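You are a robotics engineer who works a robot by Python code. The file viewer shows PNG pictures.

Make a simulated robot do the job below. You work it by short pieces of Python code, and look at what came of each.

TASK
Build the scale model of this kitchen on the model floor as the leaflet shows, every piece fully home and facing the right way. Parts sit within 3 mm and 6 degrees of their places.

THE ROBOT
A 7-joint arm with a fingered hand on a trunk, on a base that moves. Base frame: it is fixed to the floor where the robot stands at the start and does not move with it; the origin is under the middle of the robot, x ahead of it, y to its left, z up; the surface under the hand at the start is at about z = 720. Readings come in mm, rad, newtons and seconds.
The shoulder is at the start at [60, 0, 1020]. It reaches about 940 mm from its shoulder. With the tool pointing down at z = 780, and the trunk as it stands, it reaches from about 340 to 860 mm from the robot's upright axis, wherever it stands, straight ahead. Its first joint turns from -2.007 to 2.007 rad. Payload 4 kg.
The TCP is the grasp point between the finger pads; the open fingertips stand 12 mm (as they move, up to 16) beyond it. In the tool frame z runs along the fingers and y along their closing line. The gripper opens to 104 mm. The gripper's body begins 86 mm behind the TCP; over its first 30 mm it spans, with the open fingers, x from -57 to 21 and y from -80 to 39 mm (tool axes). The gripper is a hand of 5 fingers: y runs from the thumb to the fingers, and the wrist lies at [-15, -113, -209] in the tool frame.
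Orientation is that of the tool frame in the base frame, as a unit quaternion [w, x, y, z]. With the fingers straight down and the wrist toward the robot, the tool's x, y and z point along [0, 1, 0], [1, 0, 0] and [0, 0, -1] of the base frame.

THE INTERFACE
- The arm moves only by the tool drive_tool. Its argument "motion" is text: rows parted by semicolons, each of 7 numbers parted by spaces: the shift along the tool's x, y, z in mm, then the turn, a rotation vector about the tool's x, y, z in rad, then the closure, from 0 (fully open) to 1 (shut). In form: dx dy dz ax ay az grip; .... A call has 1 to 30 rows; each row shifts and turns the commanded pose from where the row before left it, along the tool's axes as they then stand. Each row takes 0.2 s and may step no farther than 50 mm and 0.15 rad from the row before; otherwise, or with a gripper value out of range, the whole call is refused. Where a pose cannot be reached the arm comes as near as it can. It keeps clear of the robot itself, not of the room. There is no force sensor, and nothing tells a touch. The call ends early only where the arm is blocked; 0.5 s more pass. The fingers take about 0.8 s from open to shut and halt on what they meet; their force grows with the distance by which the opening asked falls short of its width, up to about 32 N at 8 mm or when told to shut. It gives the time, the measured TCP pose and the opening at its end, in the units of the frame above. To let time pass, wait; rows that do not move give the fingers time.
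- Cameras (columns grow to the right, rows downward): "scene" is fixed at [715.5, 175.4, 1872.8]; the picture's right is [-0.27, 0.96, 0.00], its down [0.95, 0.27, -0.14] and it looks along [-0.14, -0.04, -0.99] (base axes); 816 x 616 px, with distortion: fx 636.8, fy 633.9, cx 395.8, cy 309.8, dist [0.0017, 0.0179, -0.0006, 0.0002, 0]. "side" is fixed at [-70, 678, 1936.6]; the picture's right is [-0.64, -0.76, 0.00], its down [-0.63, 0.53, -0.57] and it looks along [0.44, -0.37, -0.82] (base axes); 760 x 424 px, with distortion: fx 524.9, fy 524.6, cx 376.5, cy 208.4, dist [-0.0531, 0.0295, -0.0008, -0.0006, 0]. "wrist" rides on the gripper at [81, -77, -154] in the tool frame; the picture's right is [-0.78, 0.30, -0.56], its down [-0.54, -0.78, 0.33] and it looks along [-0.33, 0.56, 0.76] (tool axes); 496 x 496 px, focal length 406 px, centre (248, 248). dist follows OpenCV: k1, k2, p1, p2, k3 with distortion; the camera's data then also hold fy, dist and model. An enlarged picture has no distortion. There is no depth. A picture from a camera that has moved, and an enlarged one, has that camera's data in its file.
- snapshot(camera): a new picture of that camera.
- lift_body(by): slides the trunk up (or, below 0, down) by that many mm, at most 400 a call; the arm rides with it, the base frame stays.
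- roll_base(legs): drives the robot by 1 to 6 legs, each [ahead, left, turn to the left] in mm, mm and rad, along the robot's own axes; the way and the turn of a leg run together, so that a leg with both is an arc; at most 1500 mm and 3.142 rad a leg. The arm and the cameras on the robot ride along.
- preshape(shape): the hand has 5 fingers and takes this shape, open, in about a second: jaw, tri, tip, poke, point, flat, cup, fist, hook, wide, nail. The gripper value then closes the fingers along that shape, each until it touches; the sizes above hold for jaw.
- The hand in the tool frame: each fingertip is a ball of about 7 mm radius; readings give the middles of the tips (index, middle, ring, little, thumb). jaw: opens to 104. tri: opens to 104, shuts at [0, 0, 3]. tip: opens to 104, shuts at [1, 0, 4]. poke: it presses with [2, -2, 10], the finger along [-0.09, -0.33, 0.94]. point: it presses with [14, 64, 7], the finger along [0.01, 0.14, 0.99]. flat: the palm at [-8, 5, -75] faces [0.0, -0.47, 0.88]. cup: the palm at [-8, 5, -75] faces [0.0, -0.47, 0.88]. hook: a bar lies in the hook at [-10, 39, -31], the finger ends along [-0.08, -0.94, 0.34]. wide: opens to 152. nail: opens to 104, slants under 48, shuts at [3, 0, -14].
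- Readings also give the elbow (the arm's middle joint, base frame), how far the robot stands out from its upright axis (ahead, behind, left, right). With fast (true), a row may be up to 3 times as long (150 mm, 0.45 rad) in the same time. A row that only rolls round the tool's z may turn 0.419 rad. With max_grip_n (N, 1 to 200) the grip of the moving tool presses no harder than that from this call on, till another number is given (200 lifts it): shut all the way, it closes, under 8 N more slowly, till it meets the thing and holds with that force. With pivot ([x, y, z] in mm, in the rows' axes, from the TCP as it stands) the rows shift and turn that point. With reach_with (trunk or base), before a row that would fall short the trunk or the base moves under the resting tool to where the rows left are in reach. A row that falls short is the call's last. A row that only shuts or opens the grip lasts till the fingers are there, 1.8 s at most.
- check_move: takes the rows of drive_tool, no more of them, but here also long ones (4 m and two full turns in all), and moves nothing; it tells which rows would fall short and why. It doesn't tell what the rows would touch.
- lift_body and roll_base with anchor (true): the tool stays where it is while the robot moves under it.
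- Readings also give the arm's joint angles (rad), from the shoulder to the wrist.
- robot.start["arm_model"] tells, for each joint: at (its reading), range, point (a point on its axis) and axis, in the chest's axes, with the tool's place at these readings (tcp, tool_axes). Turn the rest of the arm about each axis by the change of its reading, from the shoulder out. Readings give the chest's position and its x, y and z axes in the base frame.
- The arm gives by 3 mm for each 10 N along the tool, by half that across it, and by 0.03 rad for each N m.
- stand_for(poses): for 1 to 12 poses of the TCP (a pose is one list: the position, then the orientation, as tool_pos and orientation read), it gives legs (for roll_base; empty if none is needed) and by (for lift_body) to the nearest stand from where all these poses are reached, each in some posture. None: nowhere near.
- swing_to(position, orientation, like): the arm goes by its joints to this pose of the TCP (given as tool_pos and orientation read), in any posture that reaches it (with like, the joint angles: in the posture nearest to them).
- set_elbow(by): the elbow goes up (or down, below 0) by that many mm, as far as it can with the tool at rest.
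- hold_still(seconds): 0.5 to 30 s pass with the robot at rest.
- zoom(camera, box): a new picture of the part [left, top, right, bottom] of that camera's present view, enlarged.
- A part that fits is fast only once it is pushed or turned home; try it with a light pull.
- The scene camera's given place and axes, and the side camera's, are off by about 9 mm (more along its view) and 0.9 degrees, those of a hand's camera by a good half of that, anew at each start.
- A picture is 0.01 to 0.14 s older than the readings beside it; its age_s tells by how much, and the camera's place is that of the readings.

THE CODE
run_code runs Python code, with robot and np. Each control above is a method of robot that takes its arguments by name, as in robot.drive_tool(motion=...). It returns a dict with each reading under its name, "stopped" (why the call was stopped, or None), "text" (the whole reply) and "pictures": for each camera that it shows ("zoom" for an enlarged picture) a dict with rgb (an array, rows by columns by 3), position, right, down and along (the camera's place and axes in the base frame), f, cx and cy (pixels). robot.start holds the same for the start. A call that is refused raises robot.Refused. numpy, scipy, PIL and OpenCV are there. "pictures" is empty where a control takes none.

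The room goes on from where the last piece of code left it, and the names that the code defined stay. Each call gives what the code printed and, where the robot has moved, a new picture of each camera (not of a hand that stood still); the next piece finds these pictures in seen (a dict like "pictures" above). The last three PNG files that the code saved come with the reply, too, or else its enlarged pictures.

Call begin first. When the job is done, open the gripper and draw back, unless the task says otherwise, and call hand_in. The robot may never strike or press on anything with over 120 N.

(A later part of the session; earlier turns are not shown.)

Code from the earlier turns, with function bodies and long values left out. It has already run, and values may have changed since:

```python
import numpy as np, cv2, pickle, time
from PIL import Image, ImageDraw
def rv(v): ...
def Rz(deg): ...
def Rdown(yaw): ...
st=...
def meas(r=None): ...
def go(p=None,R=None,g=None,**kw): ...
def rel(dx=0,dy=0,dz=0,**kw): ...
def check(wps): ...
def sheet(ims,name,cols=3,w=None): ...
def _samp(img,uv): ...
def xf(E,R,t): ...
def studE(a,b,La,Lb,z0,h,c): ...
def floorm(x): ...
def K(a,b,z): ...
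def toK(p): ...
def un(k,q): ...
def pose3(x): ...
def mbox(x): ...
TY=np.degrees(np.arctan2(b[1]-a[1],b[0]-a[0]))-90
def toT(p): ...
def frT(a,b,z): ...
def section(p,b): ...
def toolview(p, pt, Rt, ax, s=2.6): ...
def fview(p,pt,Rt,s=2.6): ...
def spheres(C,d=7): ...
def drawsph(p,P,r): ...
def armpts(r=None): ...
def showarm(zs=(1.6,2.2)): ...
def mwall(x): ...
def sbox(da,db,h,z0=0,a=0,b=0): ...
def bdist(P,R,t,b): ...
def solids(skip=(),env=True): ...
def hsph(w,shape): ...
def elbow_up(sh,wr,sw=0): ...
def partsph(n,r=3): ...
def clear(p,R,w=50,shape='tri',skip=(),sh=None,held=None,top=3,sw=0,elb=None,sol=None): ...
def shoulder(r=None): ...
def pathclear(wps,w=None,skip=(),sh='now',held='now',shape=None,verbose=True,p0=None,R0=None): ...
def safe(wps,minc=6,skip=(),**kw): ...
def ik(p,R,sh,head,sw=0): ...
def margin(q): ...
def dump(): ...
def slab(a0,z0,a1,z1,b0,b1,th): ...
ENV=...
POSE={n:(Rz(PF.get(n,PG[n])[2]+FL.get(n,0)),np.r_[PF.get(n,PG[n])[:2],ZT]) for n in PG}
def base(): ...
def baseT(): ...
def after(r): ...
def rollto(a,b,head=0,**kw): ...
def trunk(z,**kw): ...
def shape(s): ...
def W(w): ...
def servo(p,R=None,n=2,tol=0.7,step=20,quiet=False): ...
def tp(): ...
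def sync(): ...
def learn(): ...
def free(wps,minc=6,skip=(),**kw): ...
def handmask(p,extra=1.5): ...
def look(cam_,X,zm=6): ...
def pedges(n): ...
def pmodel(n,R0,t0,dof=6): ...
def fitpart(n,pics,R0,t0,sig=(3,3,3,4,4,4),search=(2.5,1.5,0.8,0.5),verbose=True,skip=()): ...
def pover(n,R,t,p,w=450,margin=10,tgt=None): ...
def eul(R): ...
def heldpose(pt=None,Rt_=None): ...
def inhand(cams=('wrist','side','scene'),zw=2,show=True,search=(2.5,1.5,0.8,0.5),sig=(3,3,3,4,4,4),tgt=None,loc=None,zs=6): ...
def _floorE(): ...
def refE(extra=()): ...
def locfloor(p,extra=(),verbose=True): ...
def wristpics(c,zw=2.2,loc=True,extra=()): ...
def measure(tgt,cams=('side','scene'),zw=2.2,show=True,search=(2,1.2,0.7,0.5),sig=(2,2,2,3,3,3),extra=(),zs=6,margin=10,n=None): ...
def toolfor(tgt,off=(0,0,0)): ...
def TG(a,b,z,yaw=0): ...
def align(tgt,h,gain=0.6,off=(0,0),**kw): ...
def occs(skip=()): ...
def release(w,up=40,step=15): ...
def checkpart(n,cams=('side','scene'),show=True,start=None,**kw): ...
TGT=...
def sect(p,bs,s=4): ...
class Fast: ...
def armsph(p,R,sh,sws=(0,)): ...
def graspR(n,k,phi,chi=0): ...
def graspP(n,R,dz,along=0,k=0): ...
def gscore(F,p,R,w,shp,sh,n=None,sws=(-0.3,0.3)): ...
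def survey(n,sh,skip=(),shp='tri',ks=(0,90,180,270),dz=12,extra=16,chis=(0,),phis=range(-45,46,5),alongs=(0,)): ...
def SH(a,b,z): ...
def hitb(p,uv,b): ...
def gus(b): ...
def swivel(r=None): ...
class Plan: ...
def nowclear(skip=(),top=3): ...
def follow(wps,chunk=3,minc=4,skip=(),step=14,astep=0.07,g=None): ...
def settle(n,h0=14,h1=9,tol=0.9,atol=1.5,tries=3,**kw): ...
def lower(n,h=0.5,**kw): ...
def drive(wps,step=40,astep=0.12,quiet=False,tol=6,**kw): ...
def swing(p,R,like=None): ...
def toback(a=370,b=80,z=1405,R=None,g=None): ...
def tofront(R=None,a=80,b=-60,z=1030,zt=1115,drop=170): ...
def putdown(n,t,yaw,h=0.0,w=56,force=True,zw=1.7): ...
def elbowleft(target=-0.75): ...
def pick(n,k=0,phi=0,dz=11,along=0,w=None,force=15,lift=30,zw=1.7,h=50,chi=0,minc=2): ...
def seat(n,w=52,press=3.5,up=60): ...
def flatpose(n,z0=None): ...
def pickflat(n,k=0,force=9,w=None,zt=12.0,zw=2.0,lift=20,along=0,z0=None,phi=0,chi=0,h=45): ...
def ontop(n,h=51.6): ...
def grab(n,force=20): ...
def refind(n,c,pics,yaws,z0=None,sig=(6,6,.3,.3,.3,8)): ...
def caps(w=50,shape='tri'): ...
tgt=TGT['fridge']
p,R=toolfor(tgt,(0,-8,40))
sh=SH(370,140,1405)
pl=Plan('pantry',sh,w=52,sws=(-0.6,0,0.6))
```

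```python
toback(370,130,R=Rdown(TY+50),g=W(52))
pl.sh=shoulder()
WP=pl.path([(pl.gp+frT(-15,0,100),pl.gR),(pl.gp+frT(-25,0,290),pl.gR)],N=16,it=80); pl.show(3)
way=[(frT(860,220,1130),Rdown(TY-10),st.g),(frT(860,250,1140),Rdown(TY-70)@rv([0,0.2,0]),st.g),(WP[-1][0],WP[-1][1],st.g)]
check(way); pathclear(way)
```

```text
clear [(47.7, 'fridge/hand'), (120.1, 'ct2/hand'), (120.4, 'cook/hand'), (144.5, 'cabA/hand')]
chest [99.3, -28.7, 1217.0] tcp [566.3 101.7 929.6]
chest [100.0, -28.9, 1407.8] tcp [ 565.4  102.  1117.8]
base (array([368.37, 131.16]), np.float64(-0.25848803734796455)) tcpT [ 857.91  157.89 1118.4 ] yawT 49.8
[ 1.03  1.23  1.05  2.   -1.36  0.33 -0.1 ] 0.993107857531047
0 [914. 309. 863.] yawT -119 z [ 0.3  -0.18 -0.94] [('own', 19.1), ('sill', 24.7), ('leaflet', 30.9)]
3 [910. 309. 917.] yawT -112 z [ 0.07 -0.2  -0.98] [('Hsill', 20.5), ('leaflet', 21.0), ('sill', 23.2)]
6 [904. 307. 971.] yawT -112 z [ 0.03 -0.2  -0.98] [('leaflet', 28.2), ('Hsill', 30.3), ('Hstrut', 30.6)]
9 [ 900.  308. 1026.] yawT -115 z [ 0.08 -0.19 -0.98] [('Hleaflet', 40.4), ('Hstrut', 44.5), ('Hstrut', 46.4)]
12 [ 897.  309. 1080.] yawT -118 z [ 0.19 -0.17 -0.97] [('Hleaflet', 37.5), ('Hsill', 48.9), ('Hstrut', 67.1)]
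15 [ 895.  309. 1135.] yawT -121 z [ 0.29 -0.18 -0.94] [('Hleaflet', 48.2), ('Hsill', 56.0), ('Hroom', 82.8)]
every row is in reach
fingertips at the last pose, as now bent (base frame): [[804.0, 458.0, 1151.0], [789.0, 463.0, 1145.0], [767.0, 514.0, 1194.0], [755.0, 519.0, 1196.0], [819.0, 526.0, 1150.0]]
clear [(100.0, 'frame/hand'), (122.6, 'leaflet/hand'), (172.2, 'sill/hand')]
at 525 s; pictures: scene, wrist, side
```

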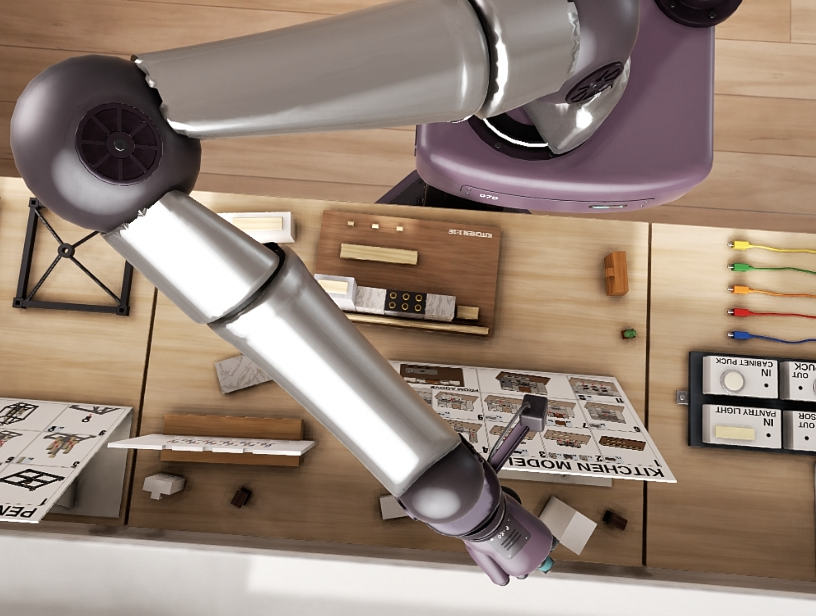

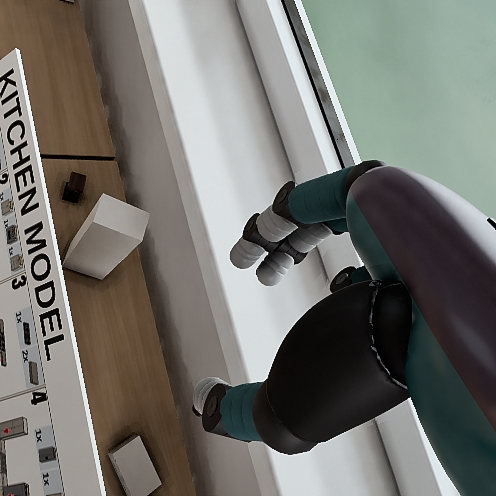

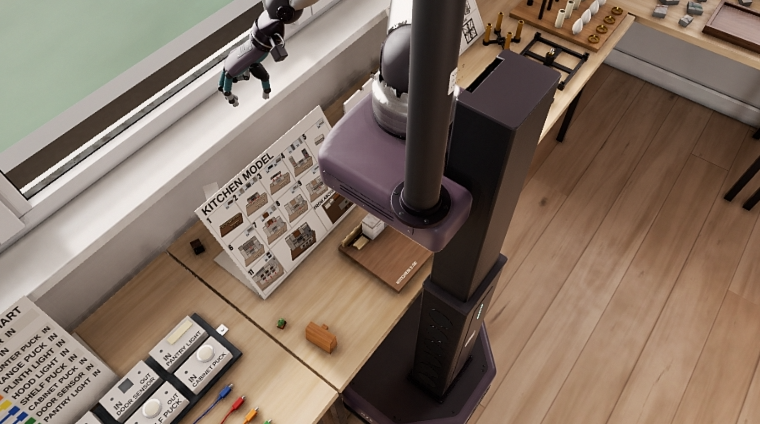

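```python
free(way,minc=30); print(swivel())
follow(WP[::-1][:12],chunk=4,skip=('pantry',))
wp=look('wrist',POSE['pantry'][1]+[0,0,100],1.5); R,t=fitpart('pantry',[wp],*POSE['pantry'],sig=(1.5,1.5,1,.3,.3,1)); print(toT(t-POSE['pantry'][1])); sheet([pover('pantry',R,t,wp)],'a.png')
```

```text
clear [(100.0, 'frame/hand'), (122.6, 'leaflet/hand'), (172.2, 'sill/hand')]
 t=532 pos [ 808.1  494.1 1152.9] err [0.48 0.78 0.02] aerr [-0.09  0.22 -0.05] yaw -109.5 w 52.8 q [-1.3   1.61 -1.45  1.35  0.86  1.5   2.27] 
-1.5034853658900236
[ 896.  310. 1098.] err [-0.5  0.5 -0.8] 0.2 sw -1.46 w 52.8 qm 0.52 [(81.7, 'frame/hand'), (111.8, 'leaflet/hand')]
[ 897.  309. 1025.] err [-2.2  0.2 -0.6] 0.2 sw -1.41 w 52.8 qm 0.48 [(55.1, 'frame/hand'), (59.3, 'leaflet/hand')]
[905. 308. 953.] err [-1.   0.4 -0.3] 0.1 sw -1.21 w 52.8 qm 0.51 [(24.1, 'leaflet/hand'), (35.4, 'sill/hand')]
fit [ 0.14  0.11  0.16 -0.23  0.12 -0.2 ] sd [0.18 0.15 0.39 0.09 0.12 0.19] inl wr:139/287
[-0.06 -0.19  0.16]
at 539 s; pictures: scene, wrist, side, a.png
```

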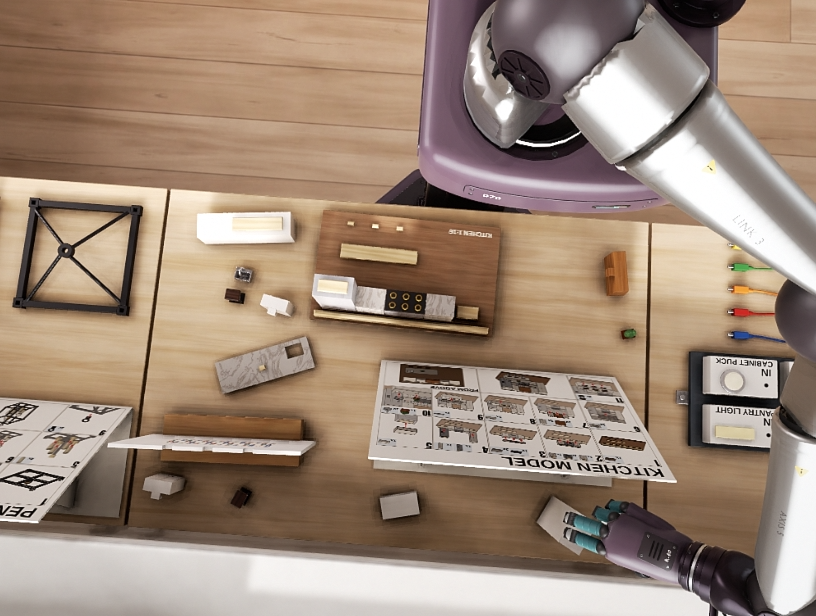

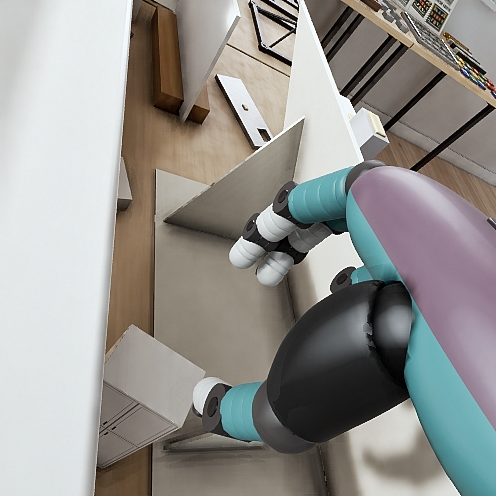

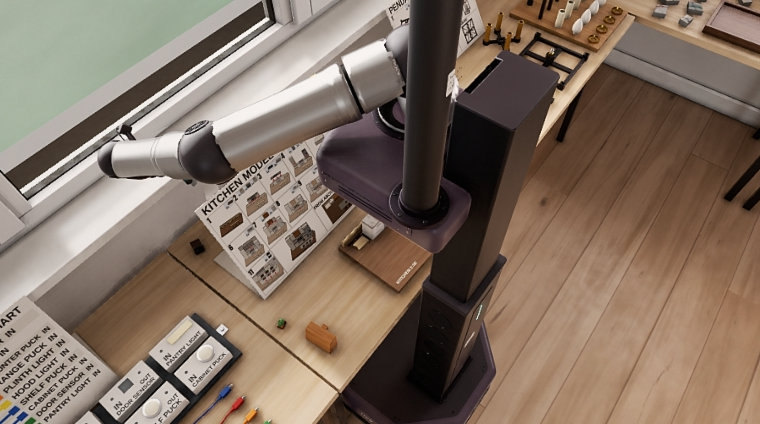

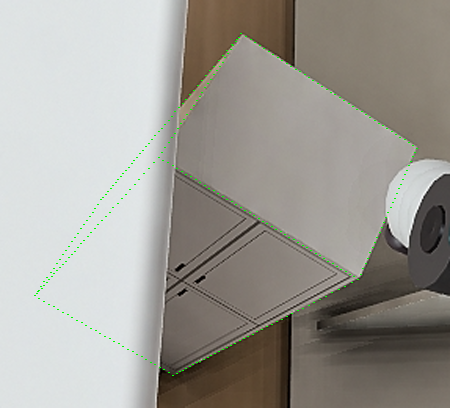

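```python
ENV['leaf3']=[slab(790,722,955,987,580,1050,5)]; print(toT(st.r['elbow']))
follow(WP[::-1][12:],chunk=2,skip=('pantry',))
grab('pantry',18); follow(WP[1:7],chunk=2); inhand(cams=('wrist',),zw=1.2,search=(4,2.5,1.5,0.8,0.5),sig=(3,3,3,3,3,3))
follow(WP[7:],chunk=4)
```

```text
[ 627.44  405.09 1312.6 ]
[910. 308. 916.] err [ 0.5 -1.  -0.6] 0.2 sw -0.96 w 52.8 qm 0.47 [(21.1, 'leaflet/hand'), (22.9, 'sill/hand')]
[914. 309. 882.] err [ 0.6 -0.8  0.6] 0.1 sw -0.87 w 52.8 qm 0.26 [(21.5, 'sill/hand'), (24.0, 'leaflet/hand')]
[914. 309. 863.] err [ 0.3 -0.3  0.2] 0.2 sw -0.76 w 52.8 qm 0.10 [(24.2, 'sill/hand'), (31.1, 'leaflet/hand')]
grip w 28.3 [[8.2, 21.3, 4.3], [-8.1, 22.4, 4.1], [0.2, -24.1, 2.4]]
[912. 307. 899.] err [ 0.4 -2.4  0.3] 0.3 sw -0.72 w 28.9 qm 0.32 [(17.2, 'sill/held'), (17.5, 'leaflet/hand')]
[907. 308. 936.] err [-0.3  0.2  1. ] 0.2 sw -0.70 w 29.0 qm 0.43 [(20.4, 'sill/held'), (21.2, 'strut/held')]
[903. 308. 971.] err [-0.6  0.6 -0.4] 0.1 sw -0.69 w 29.0 qm 0.46 [(25.6, 'strut/held'), (27.6, 'leaflet/hand')]
fit [ 1.62  1.13  0.08  0.07 -2.29  0.31] sd [0.14 0.2  0.43 0.07 0.05 0.12] inl wr:196/213
in hand: shift [ 4.31 -1.98  0.81] turn [0.45 2.26 0.14]
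[ 898.  310. 1044.] err [-0.4  0.8  0.2] 0.3 sw -0.69 w 29.0 qm 0.43 [(36.1, 'leaflet/held'), (44.8, 'sill/held')]
[ 896.  309. 1116.] err [ 0.1 -0.2 -0.7] 0.3 sw -0.71 w 28.9 qm 0.35 [(40.7, 'sill/held'), (43.8, 'leaflet/held')]
[ 896.  308. 1154.] err [ 1.4 -1.   0.7] 0.3 sw -0.73 w 28.9 qm 0.30 [(60.3, 'leaflet/held'), (66.9, 'sill/held')]
at 556 s; pictures: scene, wrist, side, a.png
```

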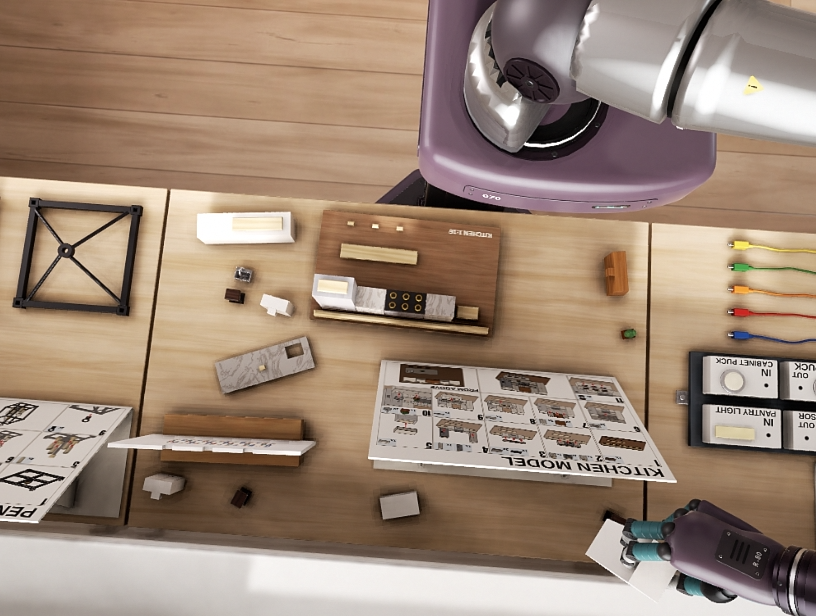

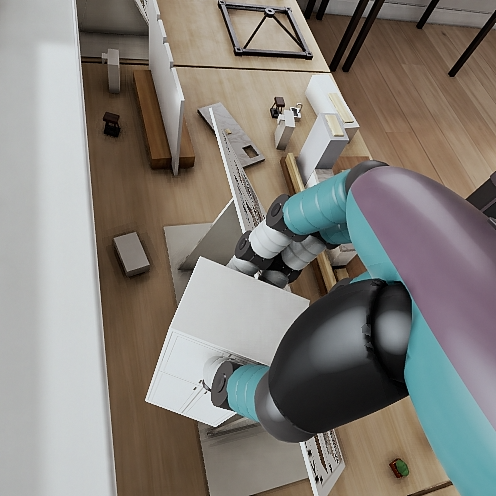

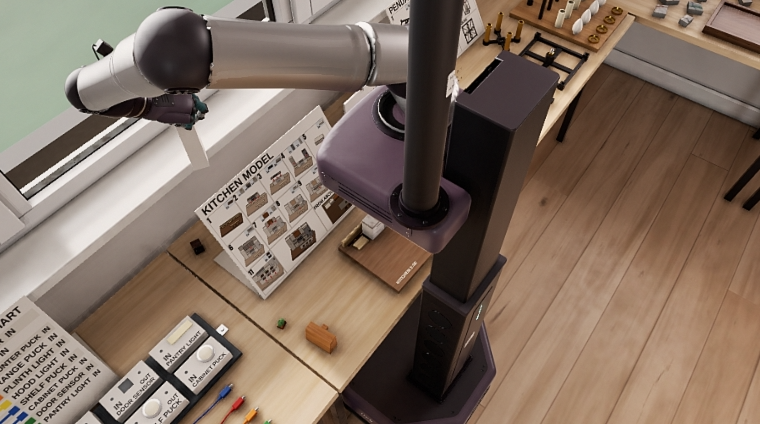

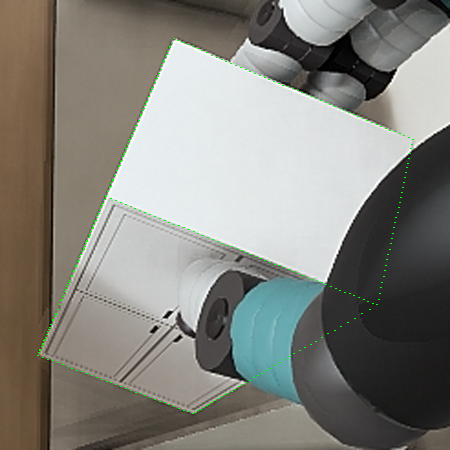

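```python
def upright(yawT): return Rz(TY+yawT)@st.held[1].T
free([(frT(880,290,1175),upright(-100),1),(frT(850,230,1175),upright(-50),1),(frT(850,220,1175),upright(10),1)],minc=25,step=30,astep=0.1)
rollto(60,0); trunk(1250); print(toT(st.p),np.array(st.r['joint angles']))
tgt=TGT['pantry']; p,R=toolfor(tgt,(0,10,70))
free([(p+frT(-10,30,10),upright(0),1)],minc=10,step=30); trunk(1130,anchor=True)
free([(p,R,1),(toolfor(tgt,(0,8,30))[0],R,1)],minc=3,step=20)
measure(tgt,zw=1.2,zs=5,search=(3,2,1,0.6))
```

```text
clear [(45.7, 'leaflet/held'), (69.4, 'sill/held'), (91.2, 'room/held'), (120.4, 'strut/held')]
 t=562 pos [ 782.2  396.  1175.4] err [-1.09 -0.68  0.4 ] aerr [-0.09  0.02  0.11] yaw 21.6 w 28.8 q [-0.85  0.97 -1.03  2.21 -0.99 -1.06  1.48] 
base (array([62.41, -1.58]), np.float64(-0.716854273452622)) tcpT [ 543.59   83.79 1175.5 ] yawT 8.7
chest [62.5, 13.4, 1250.9] tcp [ 511.7  195.4 1018.9]
[ 541.65   81.45 1018.9 ] [-0.85  0.97 -1.03  2.2  -0.99 -1.06  1.48]
clear [(38.4, 'ct1/held'), (46.4, 'cabB/held'), (59.1, 'floor/held'), (65.7, 'cook/held')]
 t=568 pos [512.4 292.2 958.7] err [-0.78  1.59 -1.87] aerr [-0.04 -0.16 -0.2 ] yaw 11.3 w 28.9 q [-1.06  1.1  -0.85  2.1  -0.62 -0.75  1.62] 
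chest [63.0, 12.8, 1129.6] tcp [512.9 292.  958.8]
clear [(8.9, 'ct1/held'), (9.0, 'cabB/held'), (9.7, 'floor/held')]
 t=572 pos [531.1 261.5 909.6] err [ 1.37  0.03 -0.97] aerr [0.42 0.15 0.07] yaw 9.6 w 29.1 q [-1.    0.86 -0.93  2.14 -0.9  -0.68  1.69] 
locfloor [ 1.29  0.33  0.02 -0.11  0.16  0.87] inl 0.56 of 200 sd [0.27 0.27 0.42]
fit [ 1.37 -2.41  0.41 -1.93 -1.38 -0.26] sd [0.06 0.05 0.13 0.04 0.04 0.13] inl wr:86/151 si:172/234 sc:58/87
pantry off (a,b,z) [ 2.36  2.41 30.11] deg [-1.85 -1.05 -0.18] tool-cmd [-0.69 -0.69  0.12]
at 572 s; pictures: scene, wrist, side, a.png
```

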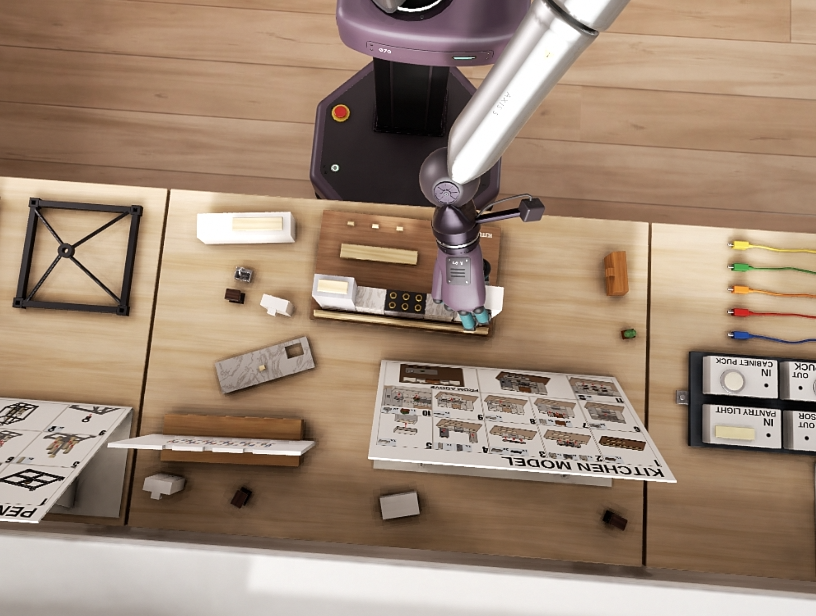

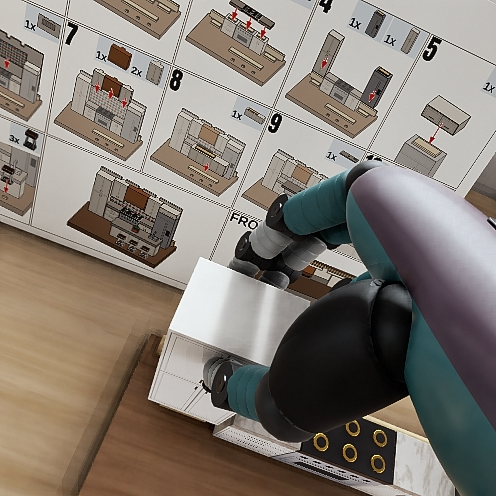

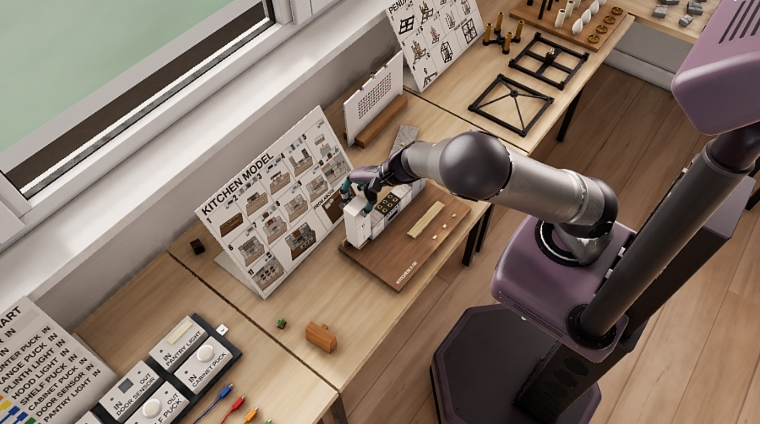

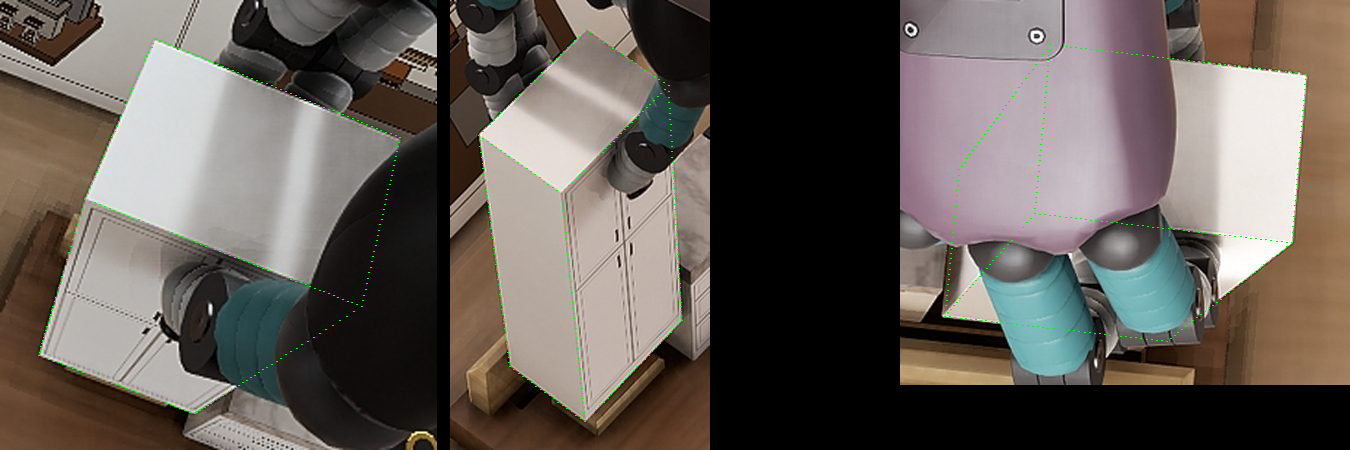

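```python
align(tgt,14,off=(0,3))
settle('pantry',zw=1.2,atol=0.8,zs=5,show=False)
if abs(measure.e[:2]).max()<1.3: lower('pantry',zw=1.2,zs=5)
```

```text
w 29.0 [[9.1, 21.1, 4.3], [-10.0, 20.8, 3.6], [0.2, -24.1, 3.2]]
locfloor [-0.73 -0.    0.43 -0.15  0.43  0.35] inl 0.53 of 160 sd [0.27 0.27 0.42]
fit [ 0.05  0.07 -0.38 -0.06  0.19  0.22] sd [0.06 0.06 0.12 0.04 0.04 0.13] inl wr:98/152 si:197/239 sc:42/87
pantry off (a,b,z) [-1.26  3.07 13.82] deg [-0.12  0.03  0.12] tool-cmd [-1.48  0.27  0.21]
w 29.0 [[9.1, 21.1, 4.3], [-9.2, 20.6, 4.5], [0.2, -24.1, 3.2]]
locfloor [-0.28  0.35  0.11  0.02  0.32  0.38] inl 0.55 of 157 sd [0.26 0.26 0.41]
fit [-0.3   0.98  0.28  0.7   0.16  0.35] sd [0.05 0.05 0.12 0.04 0.03 0.12] inl wr:116/153 si:196/241 sc:37/94
pantry off (a,b,z) [0.2  2.29 8.83] deg [0.61 0.12 0.48] tool-cmd [ 0.6   0.58 -0.45]
w 29.0 [[9.1, 21.1, 4.3], [-9.2, 20.6, 4.5], [0.2, -24.1, 3.2]]
locfloor [ 0.17  0.17  0.29 -0.12  0.18  0.69] inl 0.56 of 161 sd [0.26 0.26 0.4 ]
fit [ 0.12  0.04 -0.21  0.09  0.    0.04] sd [0.06 0.06 0.13 0.04 0.04 0.13] inl wr:110/154 si:159/239 sc:39/97
pantry off (a,b,z) [-0.46 -0.02  8.97] deg [0.19 0.1  0.05] tool-cmd [-0.32 -0.42  0.18]
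locfloor [-0.31 -0.04  0.14 -0.1   0.22  0.5 ] inl 0.58 of 149 sd [0.26 0.25 0.51]
fit [-0.34  0.1   0.32  0.05  0.19 -0.08] sd [0.05 0.05 0.12 0.04 0.03 0.12] inl wr:112/155 si:183/240 sc:39/96
pantry off (a,b,z) [-0.08  0.1   0.62] deg [ 0.24  0.3  -0.04] tool-cmd [ 0.79 -0.58 -0.21]
at 575 s; pictures: scene, wrist, side, a.png
```

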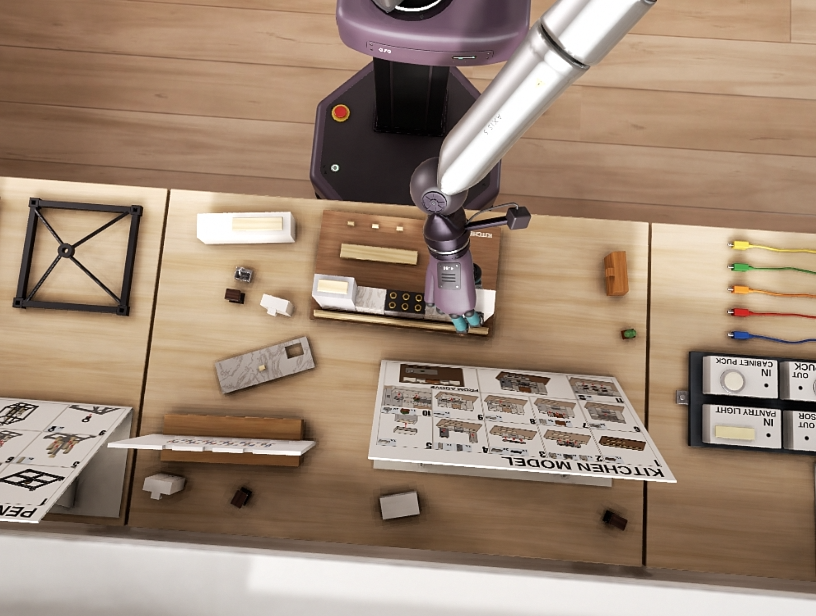

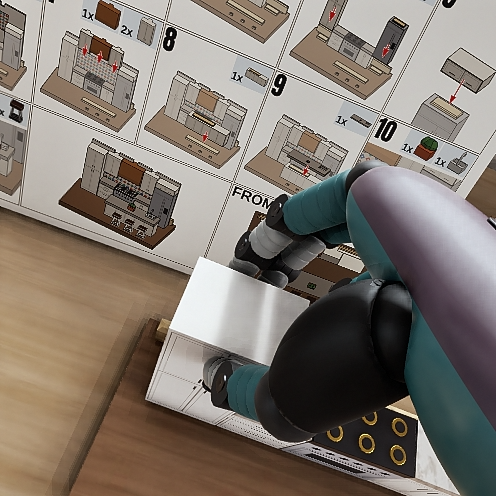

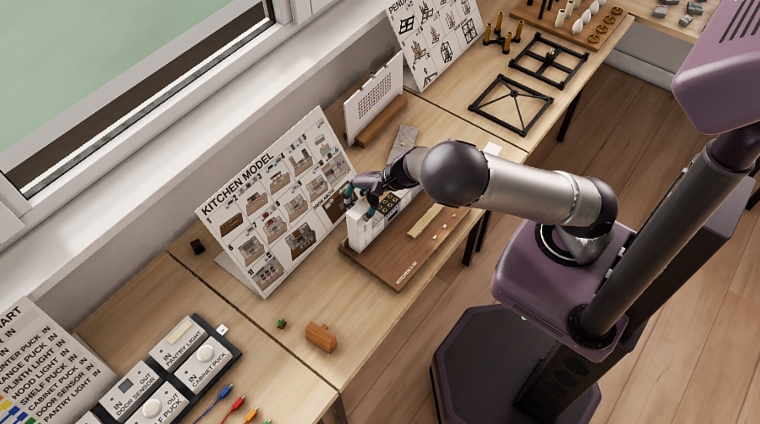

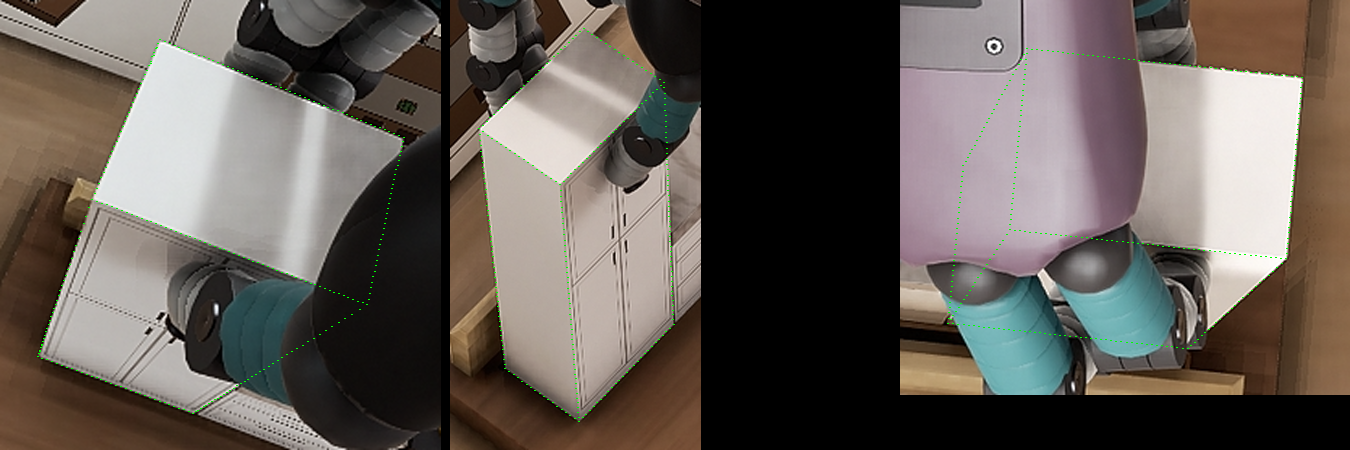

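```python
seat('pantry',w=52,up=0); free([(st.p+[0,0,65],st.R,st.g)],minc=0,step=15,quiet=True)
free([(frT(520,20,990),Rdown(TY+70),W(80))]); checkpart('pantry',sig=(1.5,1.5,1.5,2,2,2),cams=('side','scene'))
for k,w,x0 in ((90,78,[0,-15,0,0,8]),(0,50,[0,20,5,0,8])):
    pl=Plan('ofc',SH(370,0,1405),w=w,sws=(-0.9,-0.3,0.3)); print(k,end=' ')
    pl.grasp(k,x0,[(-4,4),(-25,25),(-4,4),(-2,2) if k else (-15,15),(7,7.5)])
    print(clear(pl.gp,pl.gR,w,'tri',sh=pl.sh,top=5))
```

```text
clear [(5.0, 'pantry/hand'), (70.8, 'ct1/hand'), (79.5, 'cabB/hand')]
clear [(6.8, 'pantry/hand'), (77.8, 'ct1/hand'), (86.4, 'cabB/hand')]
clear [(47.5, 'pantry/hand'), (120.1, 'fridge/hand'), (137.1, 'ct1/hand'), (138.0, 'leaflet/hand')]
 t=583 pos [504.9 131.1 991.5] err [1.21 0.36 1.5 ] aerr [ 0.11 -0.01 -0.26] yaw 82.1 w 80.6 q [-0.63  0.69 -1.1   1.97 -1.81 -1.36  0.82] 
fit [ 0.08 -0.06  0.59  0.09  0.06 -0.82] sd [0.04 0.05 0.09 0.04 0.03 0.1 ] inl si:242/296 sc:121/264
pantry off [0.   0.06 0.59] deg [ 0.09  0.05 -0.82]
pantry T [572.2  135.68 738.68] yaw 9.6 tilt 0.1
90 grasp [ -2.35 -16.08  -3.13   2.     7.  ] clear [('leaflet', 16.7), ('table', 17.6), ('own', 18.1)]
[(3.6, 'table/hand'), (6.1, 'ofc/hand'), (20.1, 'sill/hand'), (20.4, 'wall/hand'), (30.1, 'leaflet/hand')]
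0 grasp [  4.    19.57   4.   -15.     7.  ] clear [('wall', 3.8), ('leaflet', 4.1), ('room', 4.1)]
[(0.4, 'table/hand'), (3.8, 'wall/hand'), (4.1, 'room/hand'), (5.8, 'ofc/hand'), (23.7, 'leaflet/hand')]
at 583 s; pictures: scene, wrist, side, a.png
```

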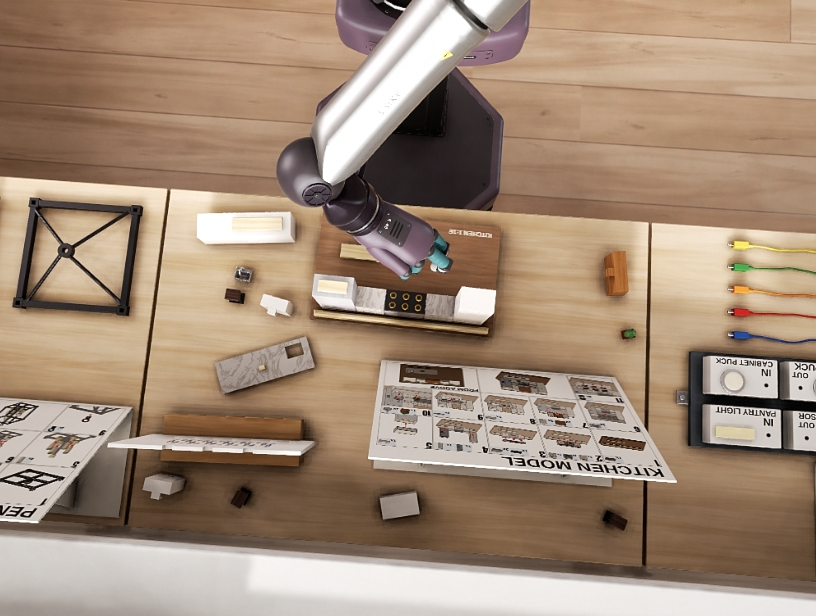

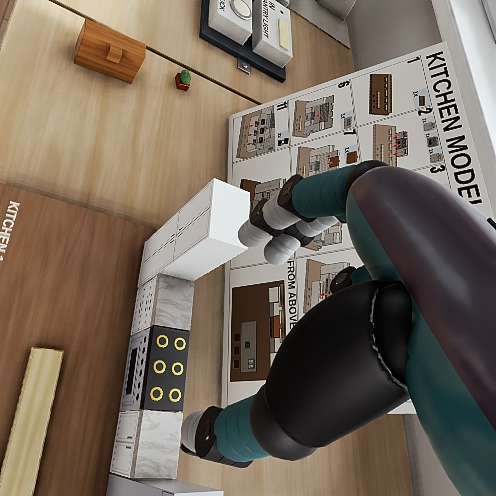

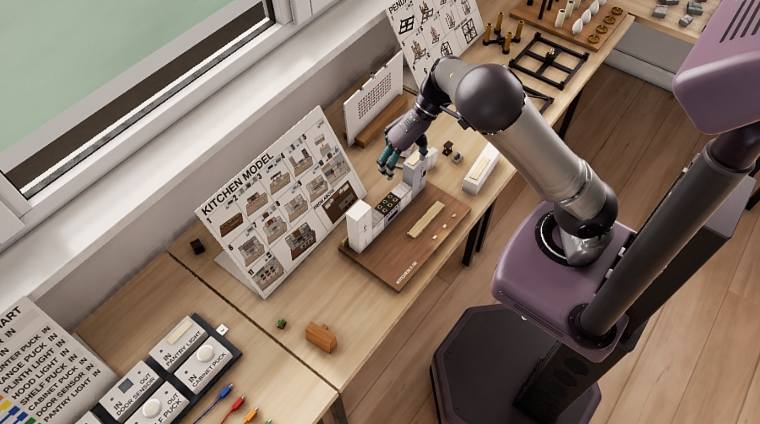

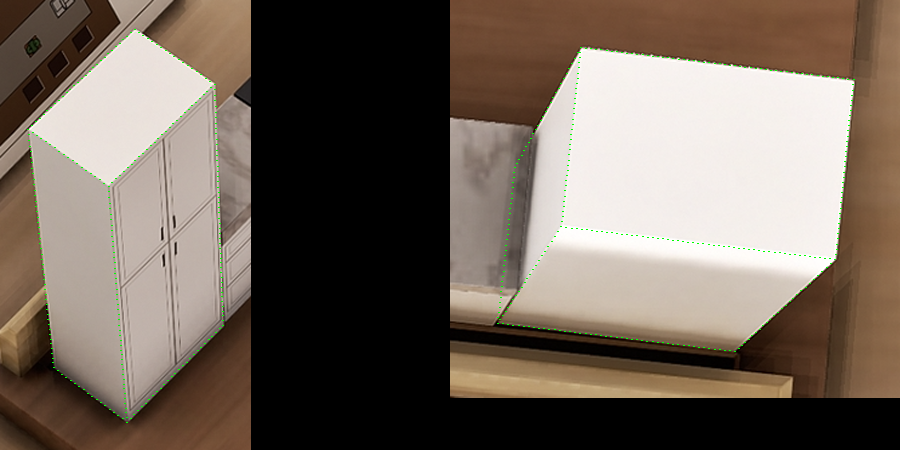

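```python
lib22=r'''
def toback(a=370,b=80,z=1405,R=None,g=None,zl=990):
    bp,h=baseT(); R=R if R is not None else Rdown(TY+70); g=st.g if g is None else g
    free([(np.r_[st.p[:2],max(zl,st.p[2])],st.R,st.g),(frT(bp[0]+480,bp[1]+30,zl),R,g)],minc=5,quiet=True)
    if st.r['chest position'][2]<z-130: trunk(z-125,anchor=True)
    trunk(z); rollto(a,b); print(np.array(st.r['joint angles']),swivel())
def tofront(R=None,a=70,b=-40,z=1100,zt=1115,drop=125):
    bp,h=baseT(); R=R if R is not None else Rdown(TY+70)
    free([(np.r_[st.p[:2],max(zt,st.p[2])],st.R,st.g),(frT(bp[0]+480,bp[1]+60,zt),R,st.g)],minc=20,quiet=True)
    rollto(a,b); trunk(st.r['chest position'][2]-drop); trunk(z,anchor=True); print(np.array(st.r['joint angles']),swivel())
'''
open('lib22.py','w').write(lib22); exec(lib22)
toback(370,-30)
pl=Plan('ofc',shoulder(),w=80,sws=(-0.9,-0.4,0.1))
pl.grasp(90,[0,-15,0,0,8.2],[(-2,2),(-16,16),(-.5,.5),(-2,2),(8.1,8.3)])
WP=pl.path([(pl.gp+frT(-5,0,80),pl.gR),(frT(900,30,1030),pl.gR)],N=20,it=120); pl.show(2)
print([clear(p,R,80,'tri',sol=[s for s in solids() if s[0]=='ofc'])[0][0] for p,R in WP[:4]])
```

```text
clear [(91.8, 'pantry/hand'), (117.4, 'fridge/hand'), (179.7, 'ct1/hand')]
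chest [63.1, 13.9, 1279.0] tcp [523.1 143.7 990.1]
chest [61.7, 13.1, 1405.0] tcp [ 523.2  144.7 1115.3]
base (array([379.12, -32.02]), np.float64(0.027990860217446567)) tcpT [ 860.      7.05 1116.3 ] yawT 70.4
[-0.46  1.06 -0.83  1.9  -1.48 -1.27  0.58] -0.7158002546493653
grasp [ -0.76 -15.76  -0.5    2.     8.1 ] clear [('table', 16.4), ('leaflet', 16.6), ('sill', 18.8)]
0 [916.  38. 735.] yawT 102 z [ 0.26  0.06 -0.96] [('table', 16.4), ('leaflet', 16.6), ('sill', 18.8)]
2 [909.  36. 765.] yawT 101 z [ 0.29  0.08 -0.96] [('leaflet', 27.4), ('wall', 29.1), ('sill', 29.2)]
4 [907.  37. 794.] yawT 101 z [ 0.3   0.07 -0.95] [('sill', 34.1), ('leaflet', 35.8), ('wall', 36.4)]
6 [903.  37. 824.] yawT 102 z [ 0.3   0.06 -0.95] [('leaflet', 29.1), ('sill', 34.6), ('strut', 48.9)]
8 [899.  36. 853.] yawT 103 z [ 0.29  0.07 -0.95] [('sill', 29.1), ('leaflet', 30.3), ('strut', 52.7)]
10 [898.  35. 883.] yawT 102 z [ 0.28  0.07 -0.96] [('sill', 27.1), ('leaflet', 28.6), ('Hsill', 47.5)]
12 [899.  34. 912.] yawT 102 z [ 0.27  0.07 -0.96] [('sill', 25.3), ('leaflet', 25.4), ('Hsill', 38.8)]
14 [901.  33. 942.] yawT 102 z [ 0.27  0.07 -0.96] [('Hsill', 37.0), ('sill', 37.2), ('leaflet', 37.6)]
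16 [902.  32. 971.] yawT 102 z [ 0.27  0.07 -0.96] [('Hsill', 36.3), ('sill', 43.8), ('leaflet', 45.4)]
18 [ 902.   31. 1001.] yawT 102 z [ 0.26  0.06 -0.96] [('Hsill', 50.9), ('leaflet', 54.4), ('sill', 59.2)]
20 [ 900.   30. 1030.] yawT 102 z [ 0.26  0.06 -0.96] [('leaflet', 64.8), ('Hleaflet', 68.2), ('Hsill', 76.0)]
[7.6, 8.8, 17.9, 30.4]
at 592 s; pictures: scene, wrist, side
```

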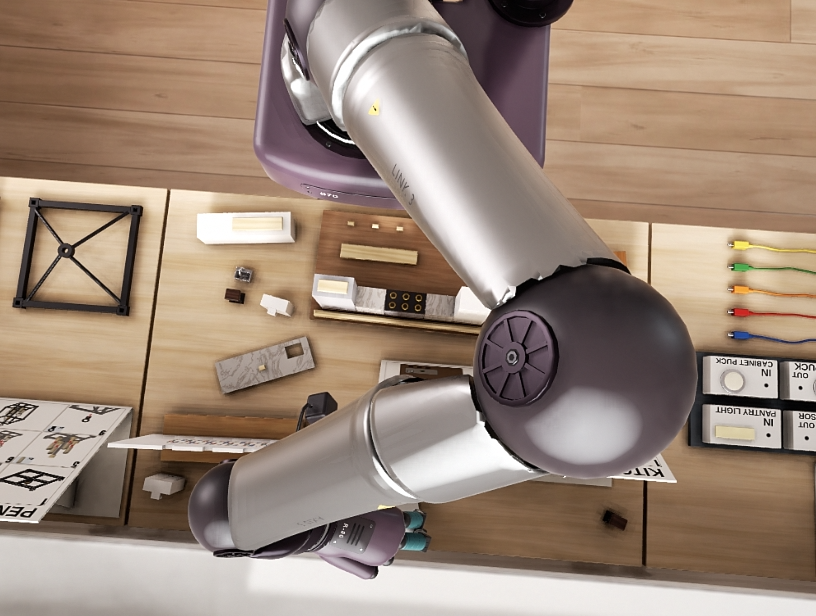

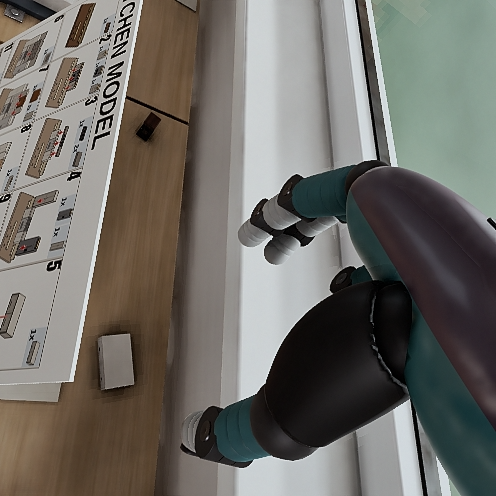

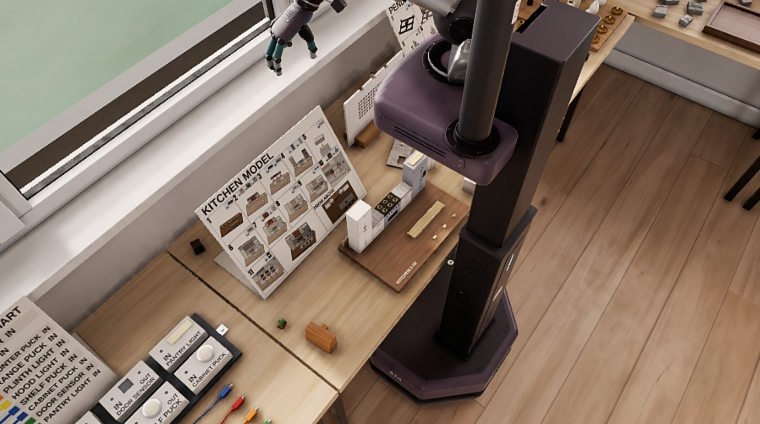

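```python
free([(WP[-1][0]+[0,0,30],WP[-1][1],W(80))],minc=20,quiet=True)
follow(WP[::-1][:19],chunk=4,skip=('ofc',))
wp=look('wrist',POSE['ofc'][1]+[0,0,10],1.8); R,t=fitpart('ofc',[wp],*POSE['ofc'],sig=(1.5,1.5,.7,.3,.3,1)); print(toT(t-POSE['ofc'][1])); im=pover('ofc',R,t,wp)
follow(WP[::-1][19:],chunk=1,skip=('ofc','table'))
grab('ofc',12); follow(WP[1:3],chunk=2,skip=('table',)); inhand(cams=('wrist',),zw=1.7,search=(4,2.5,1.5,0.8,0.5),sig=(3,3,3,5,5,5)); print(st.held[2])
sheet([im,np.array(Image.open('a.png'))],'a.png')
```

```text
clear [(84.9, 'leaflet/hand'), (109.1, 'sill/hand'), (130.7, 'room/hand'), (148.3, 'frame/hand')]
[903.  30. 986.] err [ 0.5 -1.8 -0.2] 0.4 sw -0.73 w 80.6 qm 0.73 [(49.4, 'sill/hand'), (50.2, 'leaflet/hand')]
[900.  35. 928.] err [-0.1  1.8  0.7] 0.3 sw -0.72 w 80.6 qm 0.78 [(28.8, 'sill/hand'), (31.6, 'leaflet/hand')]
[897.  36. 869.] err [-0.3 -0.2  1.1] 0.4 sw -0.72 w 80.6 qm 0.84 [(27.9, 'sill/hand'), (32.8, 'leaflet/hand')]
[903.  35. 809.] err [-1.5 -2.3  0.3] 0.2 sw -0.72 w 80.6 qm 0.89 [(31.9, 'leaflet/hand'), (35.0, 'sill/hand')]
[908.  36. 766.] err [-0.8 -0.3  0.8] 0.4 sw -0.72 w 80.6 qm 0.76 [(30.0, 'wall/hand'), (30.6, 'sill/hand')]
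fit [-0.69  0.17 -1.08 -0.05  0.16  0.08] sd [0.09 0.11 0.15 0.14 0.17 0.11] inl wr:201/228
[-0.66  0.31 -1.08]
[911.  36. 749.] err [-0.4 -0.9 -0.9] 0.3 sw -0.71 w 80.6 qm 0.69 [(24.9, 'sill/hand'), (25.6, 'wall/hand')]
[914.  37. 735.] err [-1.6 -1.2 -0.3] 0.5 sw -0.43 w 80.6 qm 0.69 [(20.9, 'sill/hand'), (24.0, 'wall/hand')]
grip w 58.9 [[8.5, 35.7, 3.8], [-7.6, 37.2, 3.4], [-0.1, -36.9, 3.1]]
[908.  35. 764.] err [-0.  -1.9 -0.3] 0.2 sw -0.36 w 58.2 qm 0.81 [(27.4, 'wall/hand'), (29.0, 'sill/hand')]
fit [ 0.65  0.25 -1.91  1.5  -2.81  0.22] sd [0.17 0.24 0.28 0.26 0.22 0.21] inl wr:119/123
in hand: shift [-0.65 -0.02  2.16] turn [-0.35 -3.16 -0.21]
[-1.32  0.44 17.84]
at 609 s; pictures: scene, wrist, side, a.png
```

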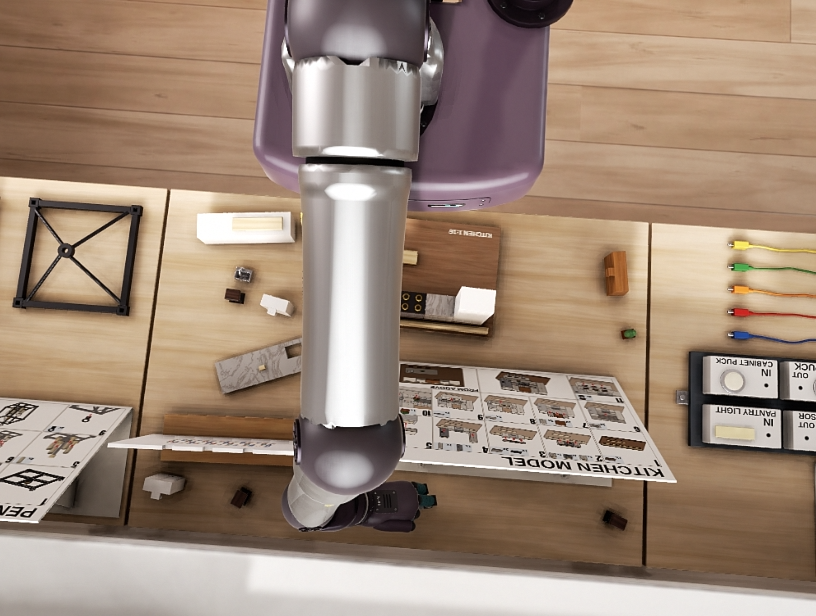

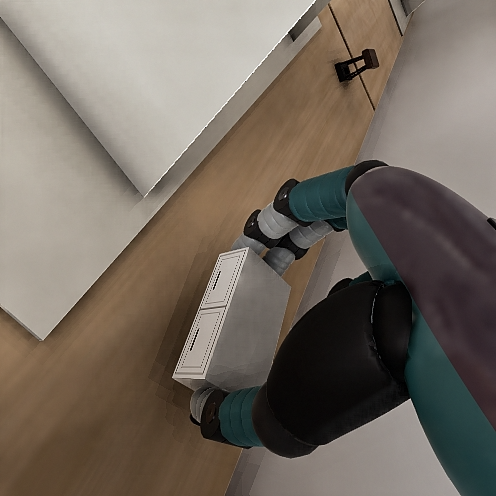

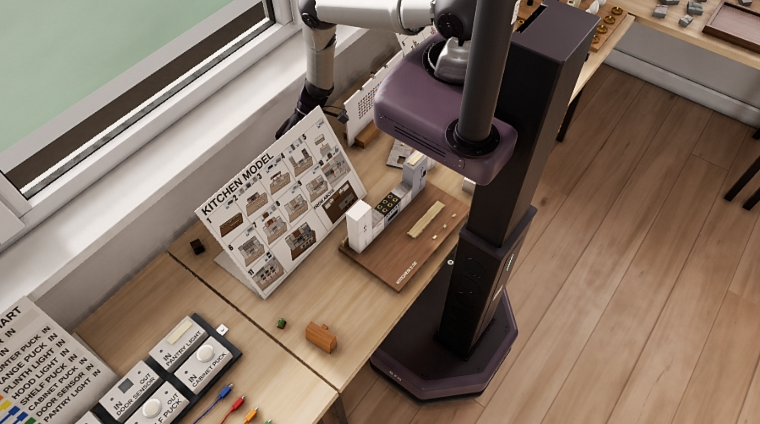

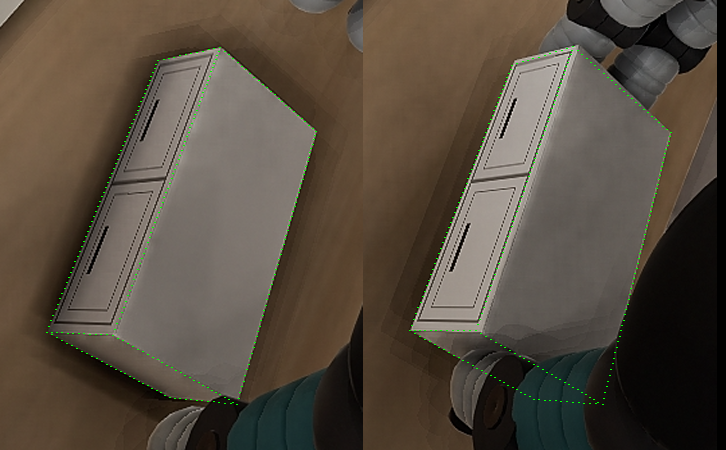

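```python
follow([WP[1],WP[0]],chunk=2,skip=('table',)); rel(dz=-1,quiet=True); go(g=W(72),quiet=True); hold=st.held; st.held=None
rel(dz=-2,quiet=True); print(meas()[0]-st.p, toT(meas()[0]))
grab('ofc',12); st.held=hold; follow(WP[1:3],chunk=2,skip=('table',)); inhand(cams=('wrist',),zw=1.7,search=(4,2.5,1.5,0.8,0.5),sig=(3,3,3,5,5,5)); print(st.held[2])
if st.held[2][2]<16.5: follow(WP[3:],chunk=4)
```

```text
[916.  37. 737.] err [ 0.5 -0.8  1.5] 0.3 sw -0.40 w 58.2 qm 0.70 [(19.7, 'sill/hand'), (23.7, 'wall/hand')]
[0.82 0.37 1.24] [916.44  37.59 733.8 ]
grip w 60.0 [[7.9, 36.8, 3.3], [-8.7, 37.3, 3.8], [-0.3, -37.3, 2.5]]
[908.  36. 764.] err [-0.7 -0.6 -0.4] 0.2 sw -0.23 w 58.2 qm 0.82 [(29.6, 'wall/hand'), (30.6, 'sill/hand')]
fit [ 0.81  0.51  0.46  1.19 -0.73  0.19] sd [0.19 0.27 0.3  0.3  0.24 0.25] inl wr:116/122
in hand: shift [-1.23  0.31 -0.11] turn [-0.84 -1.13  0.03]
[-2.56  0.76 17.73]
at 616 s; pictures: scene, wrist, side, a.png
```

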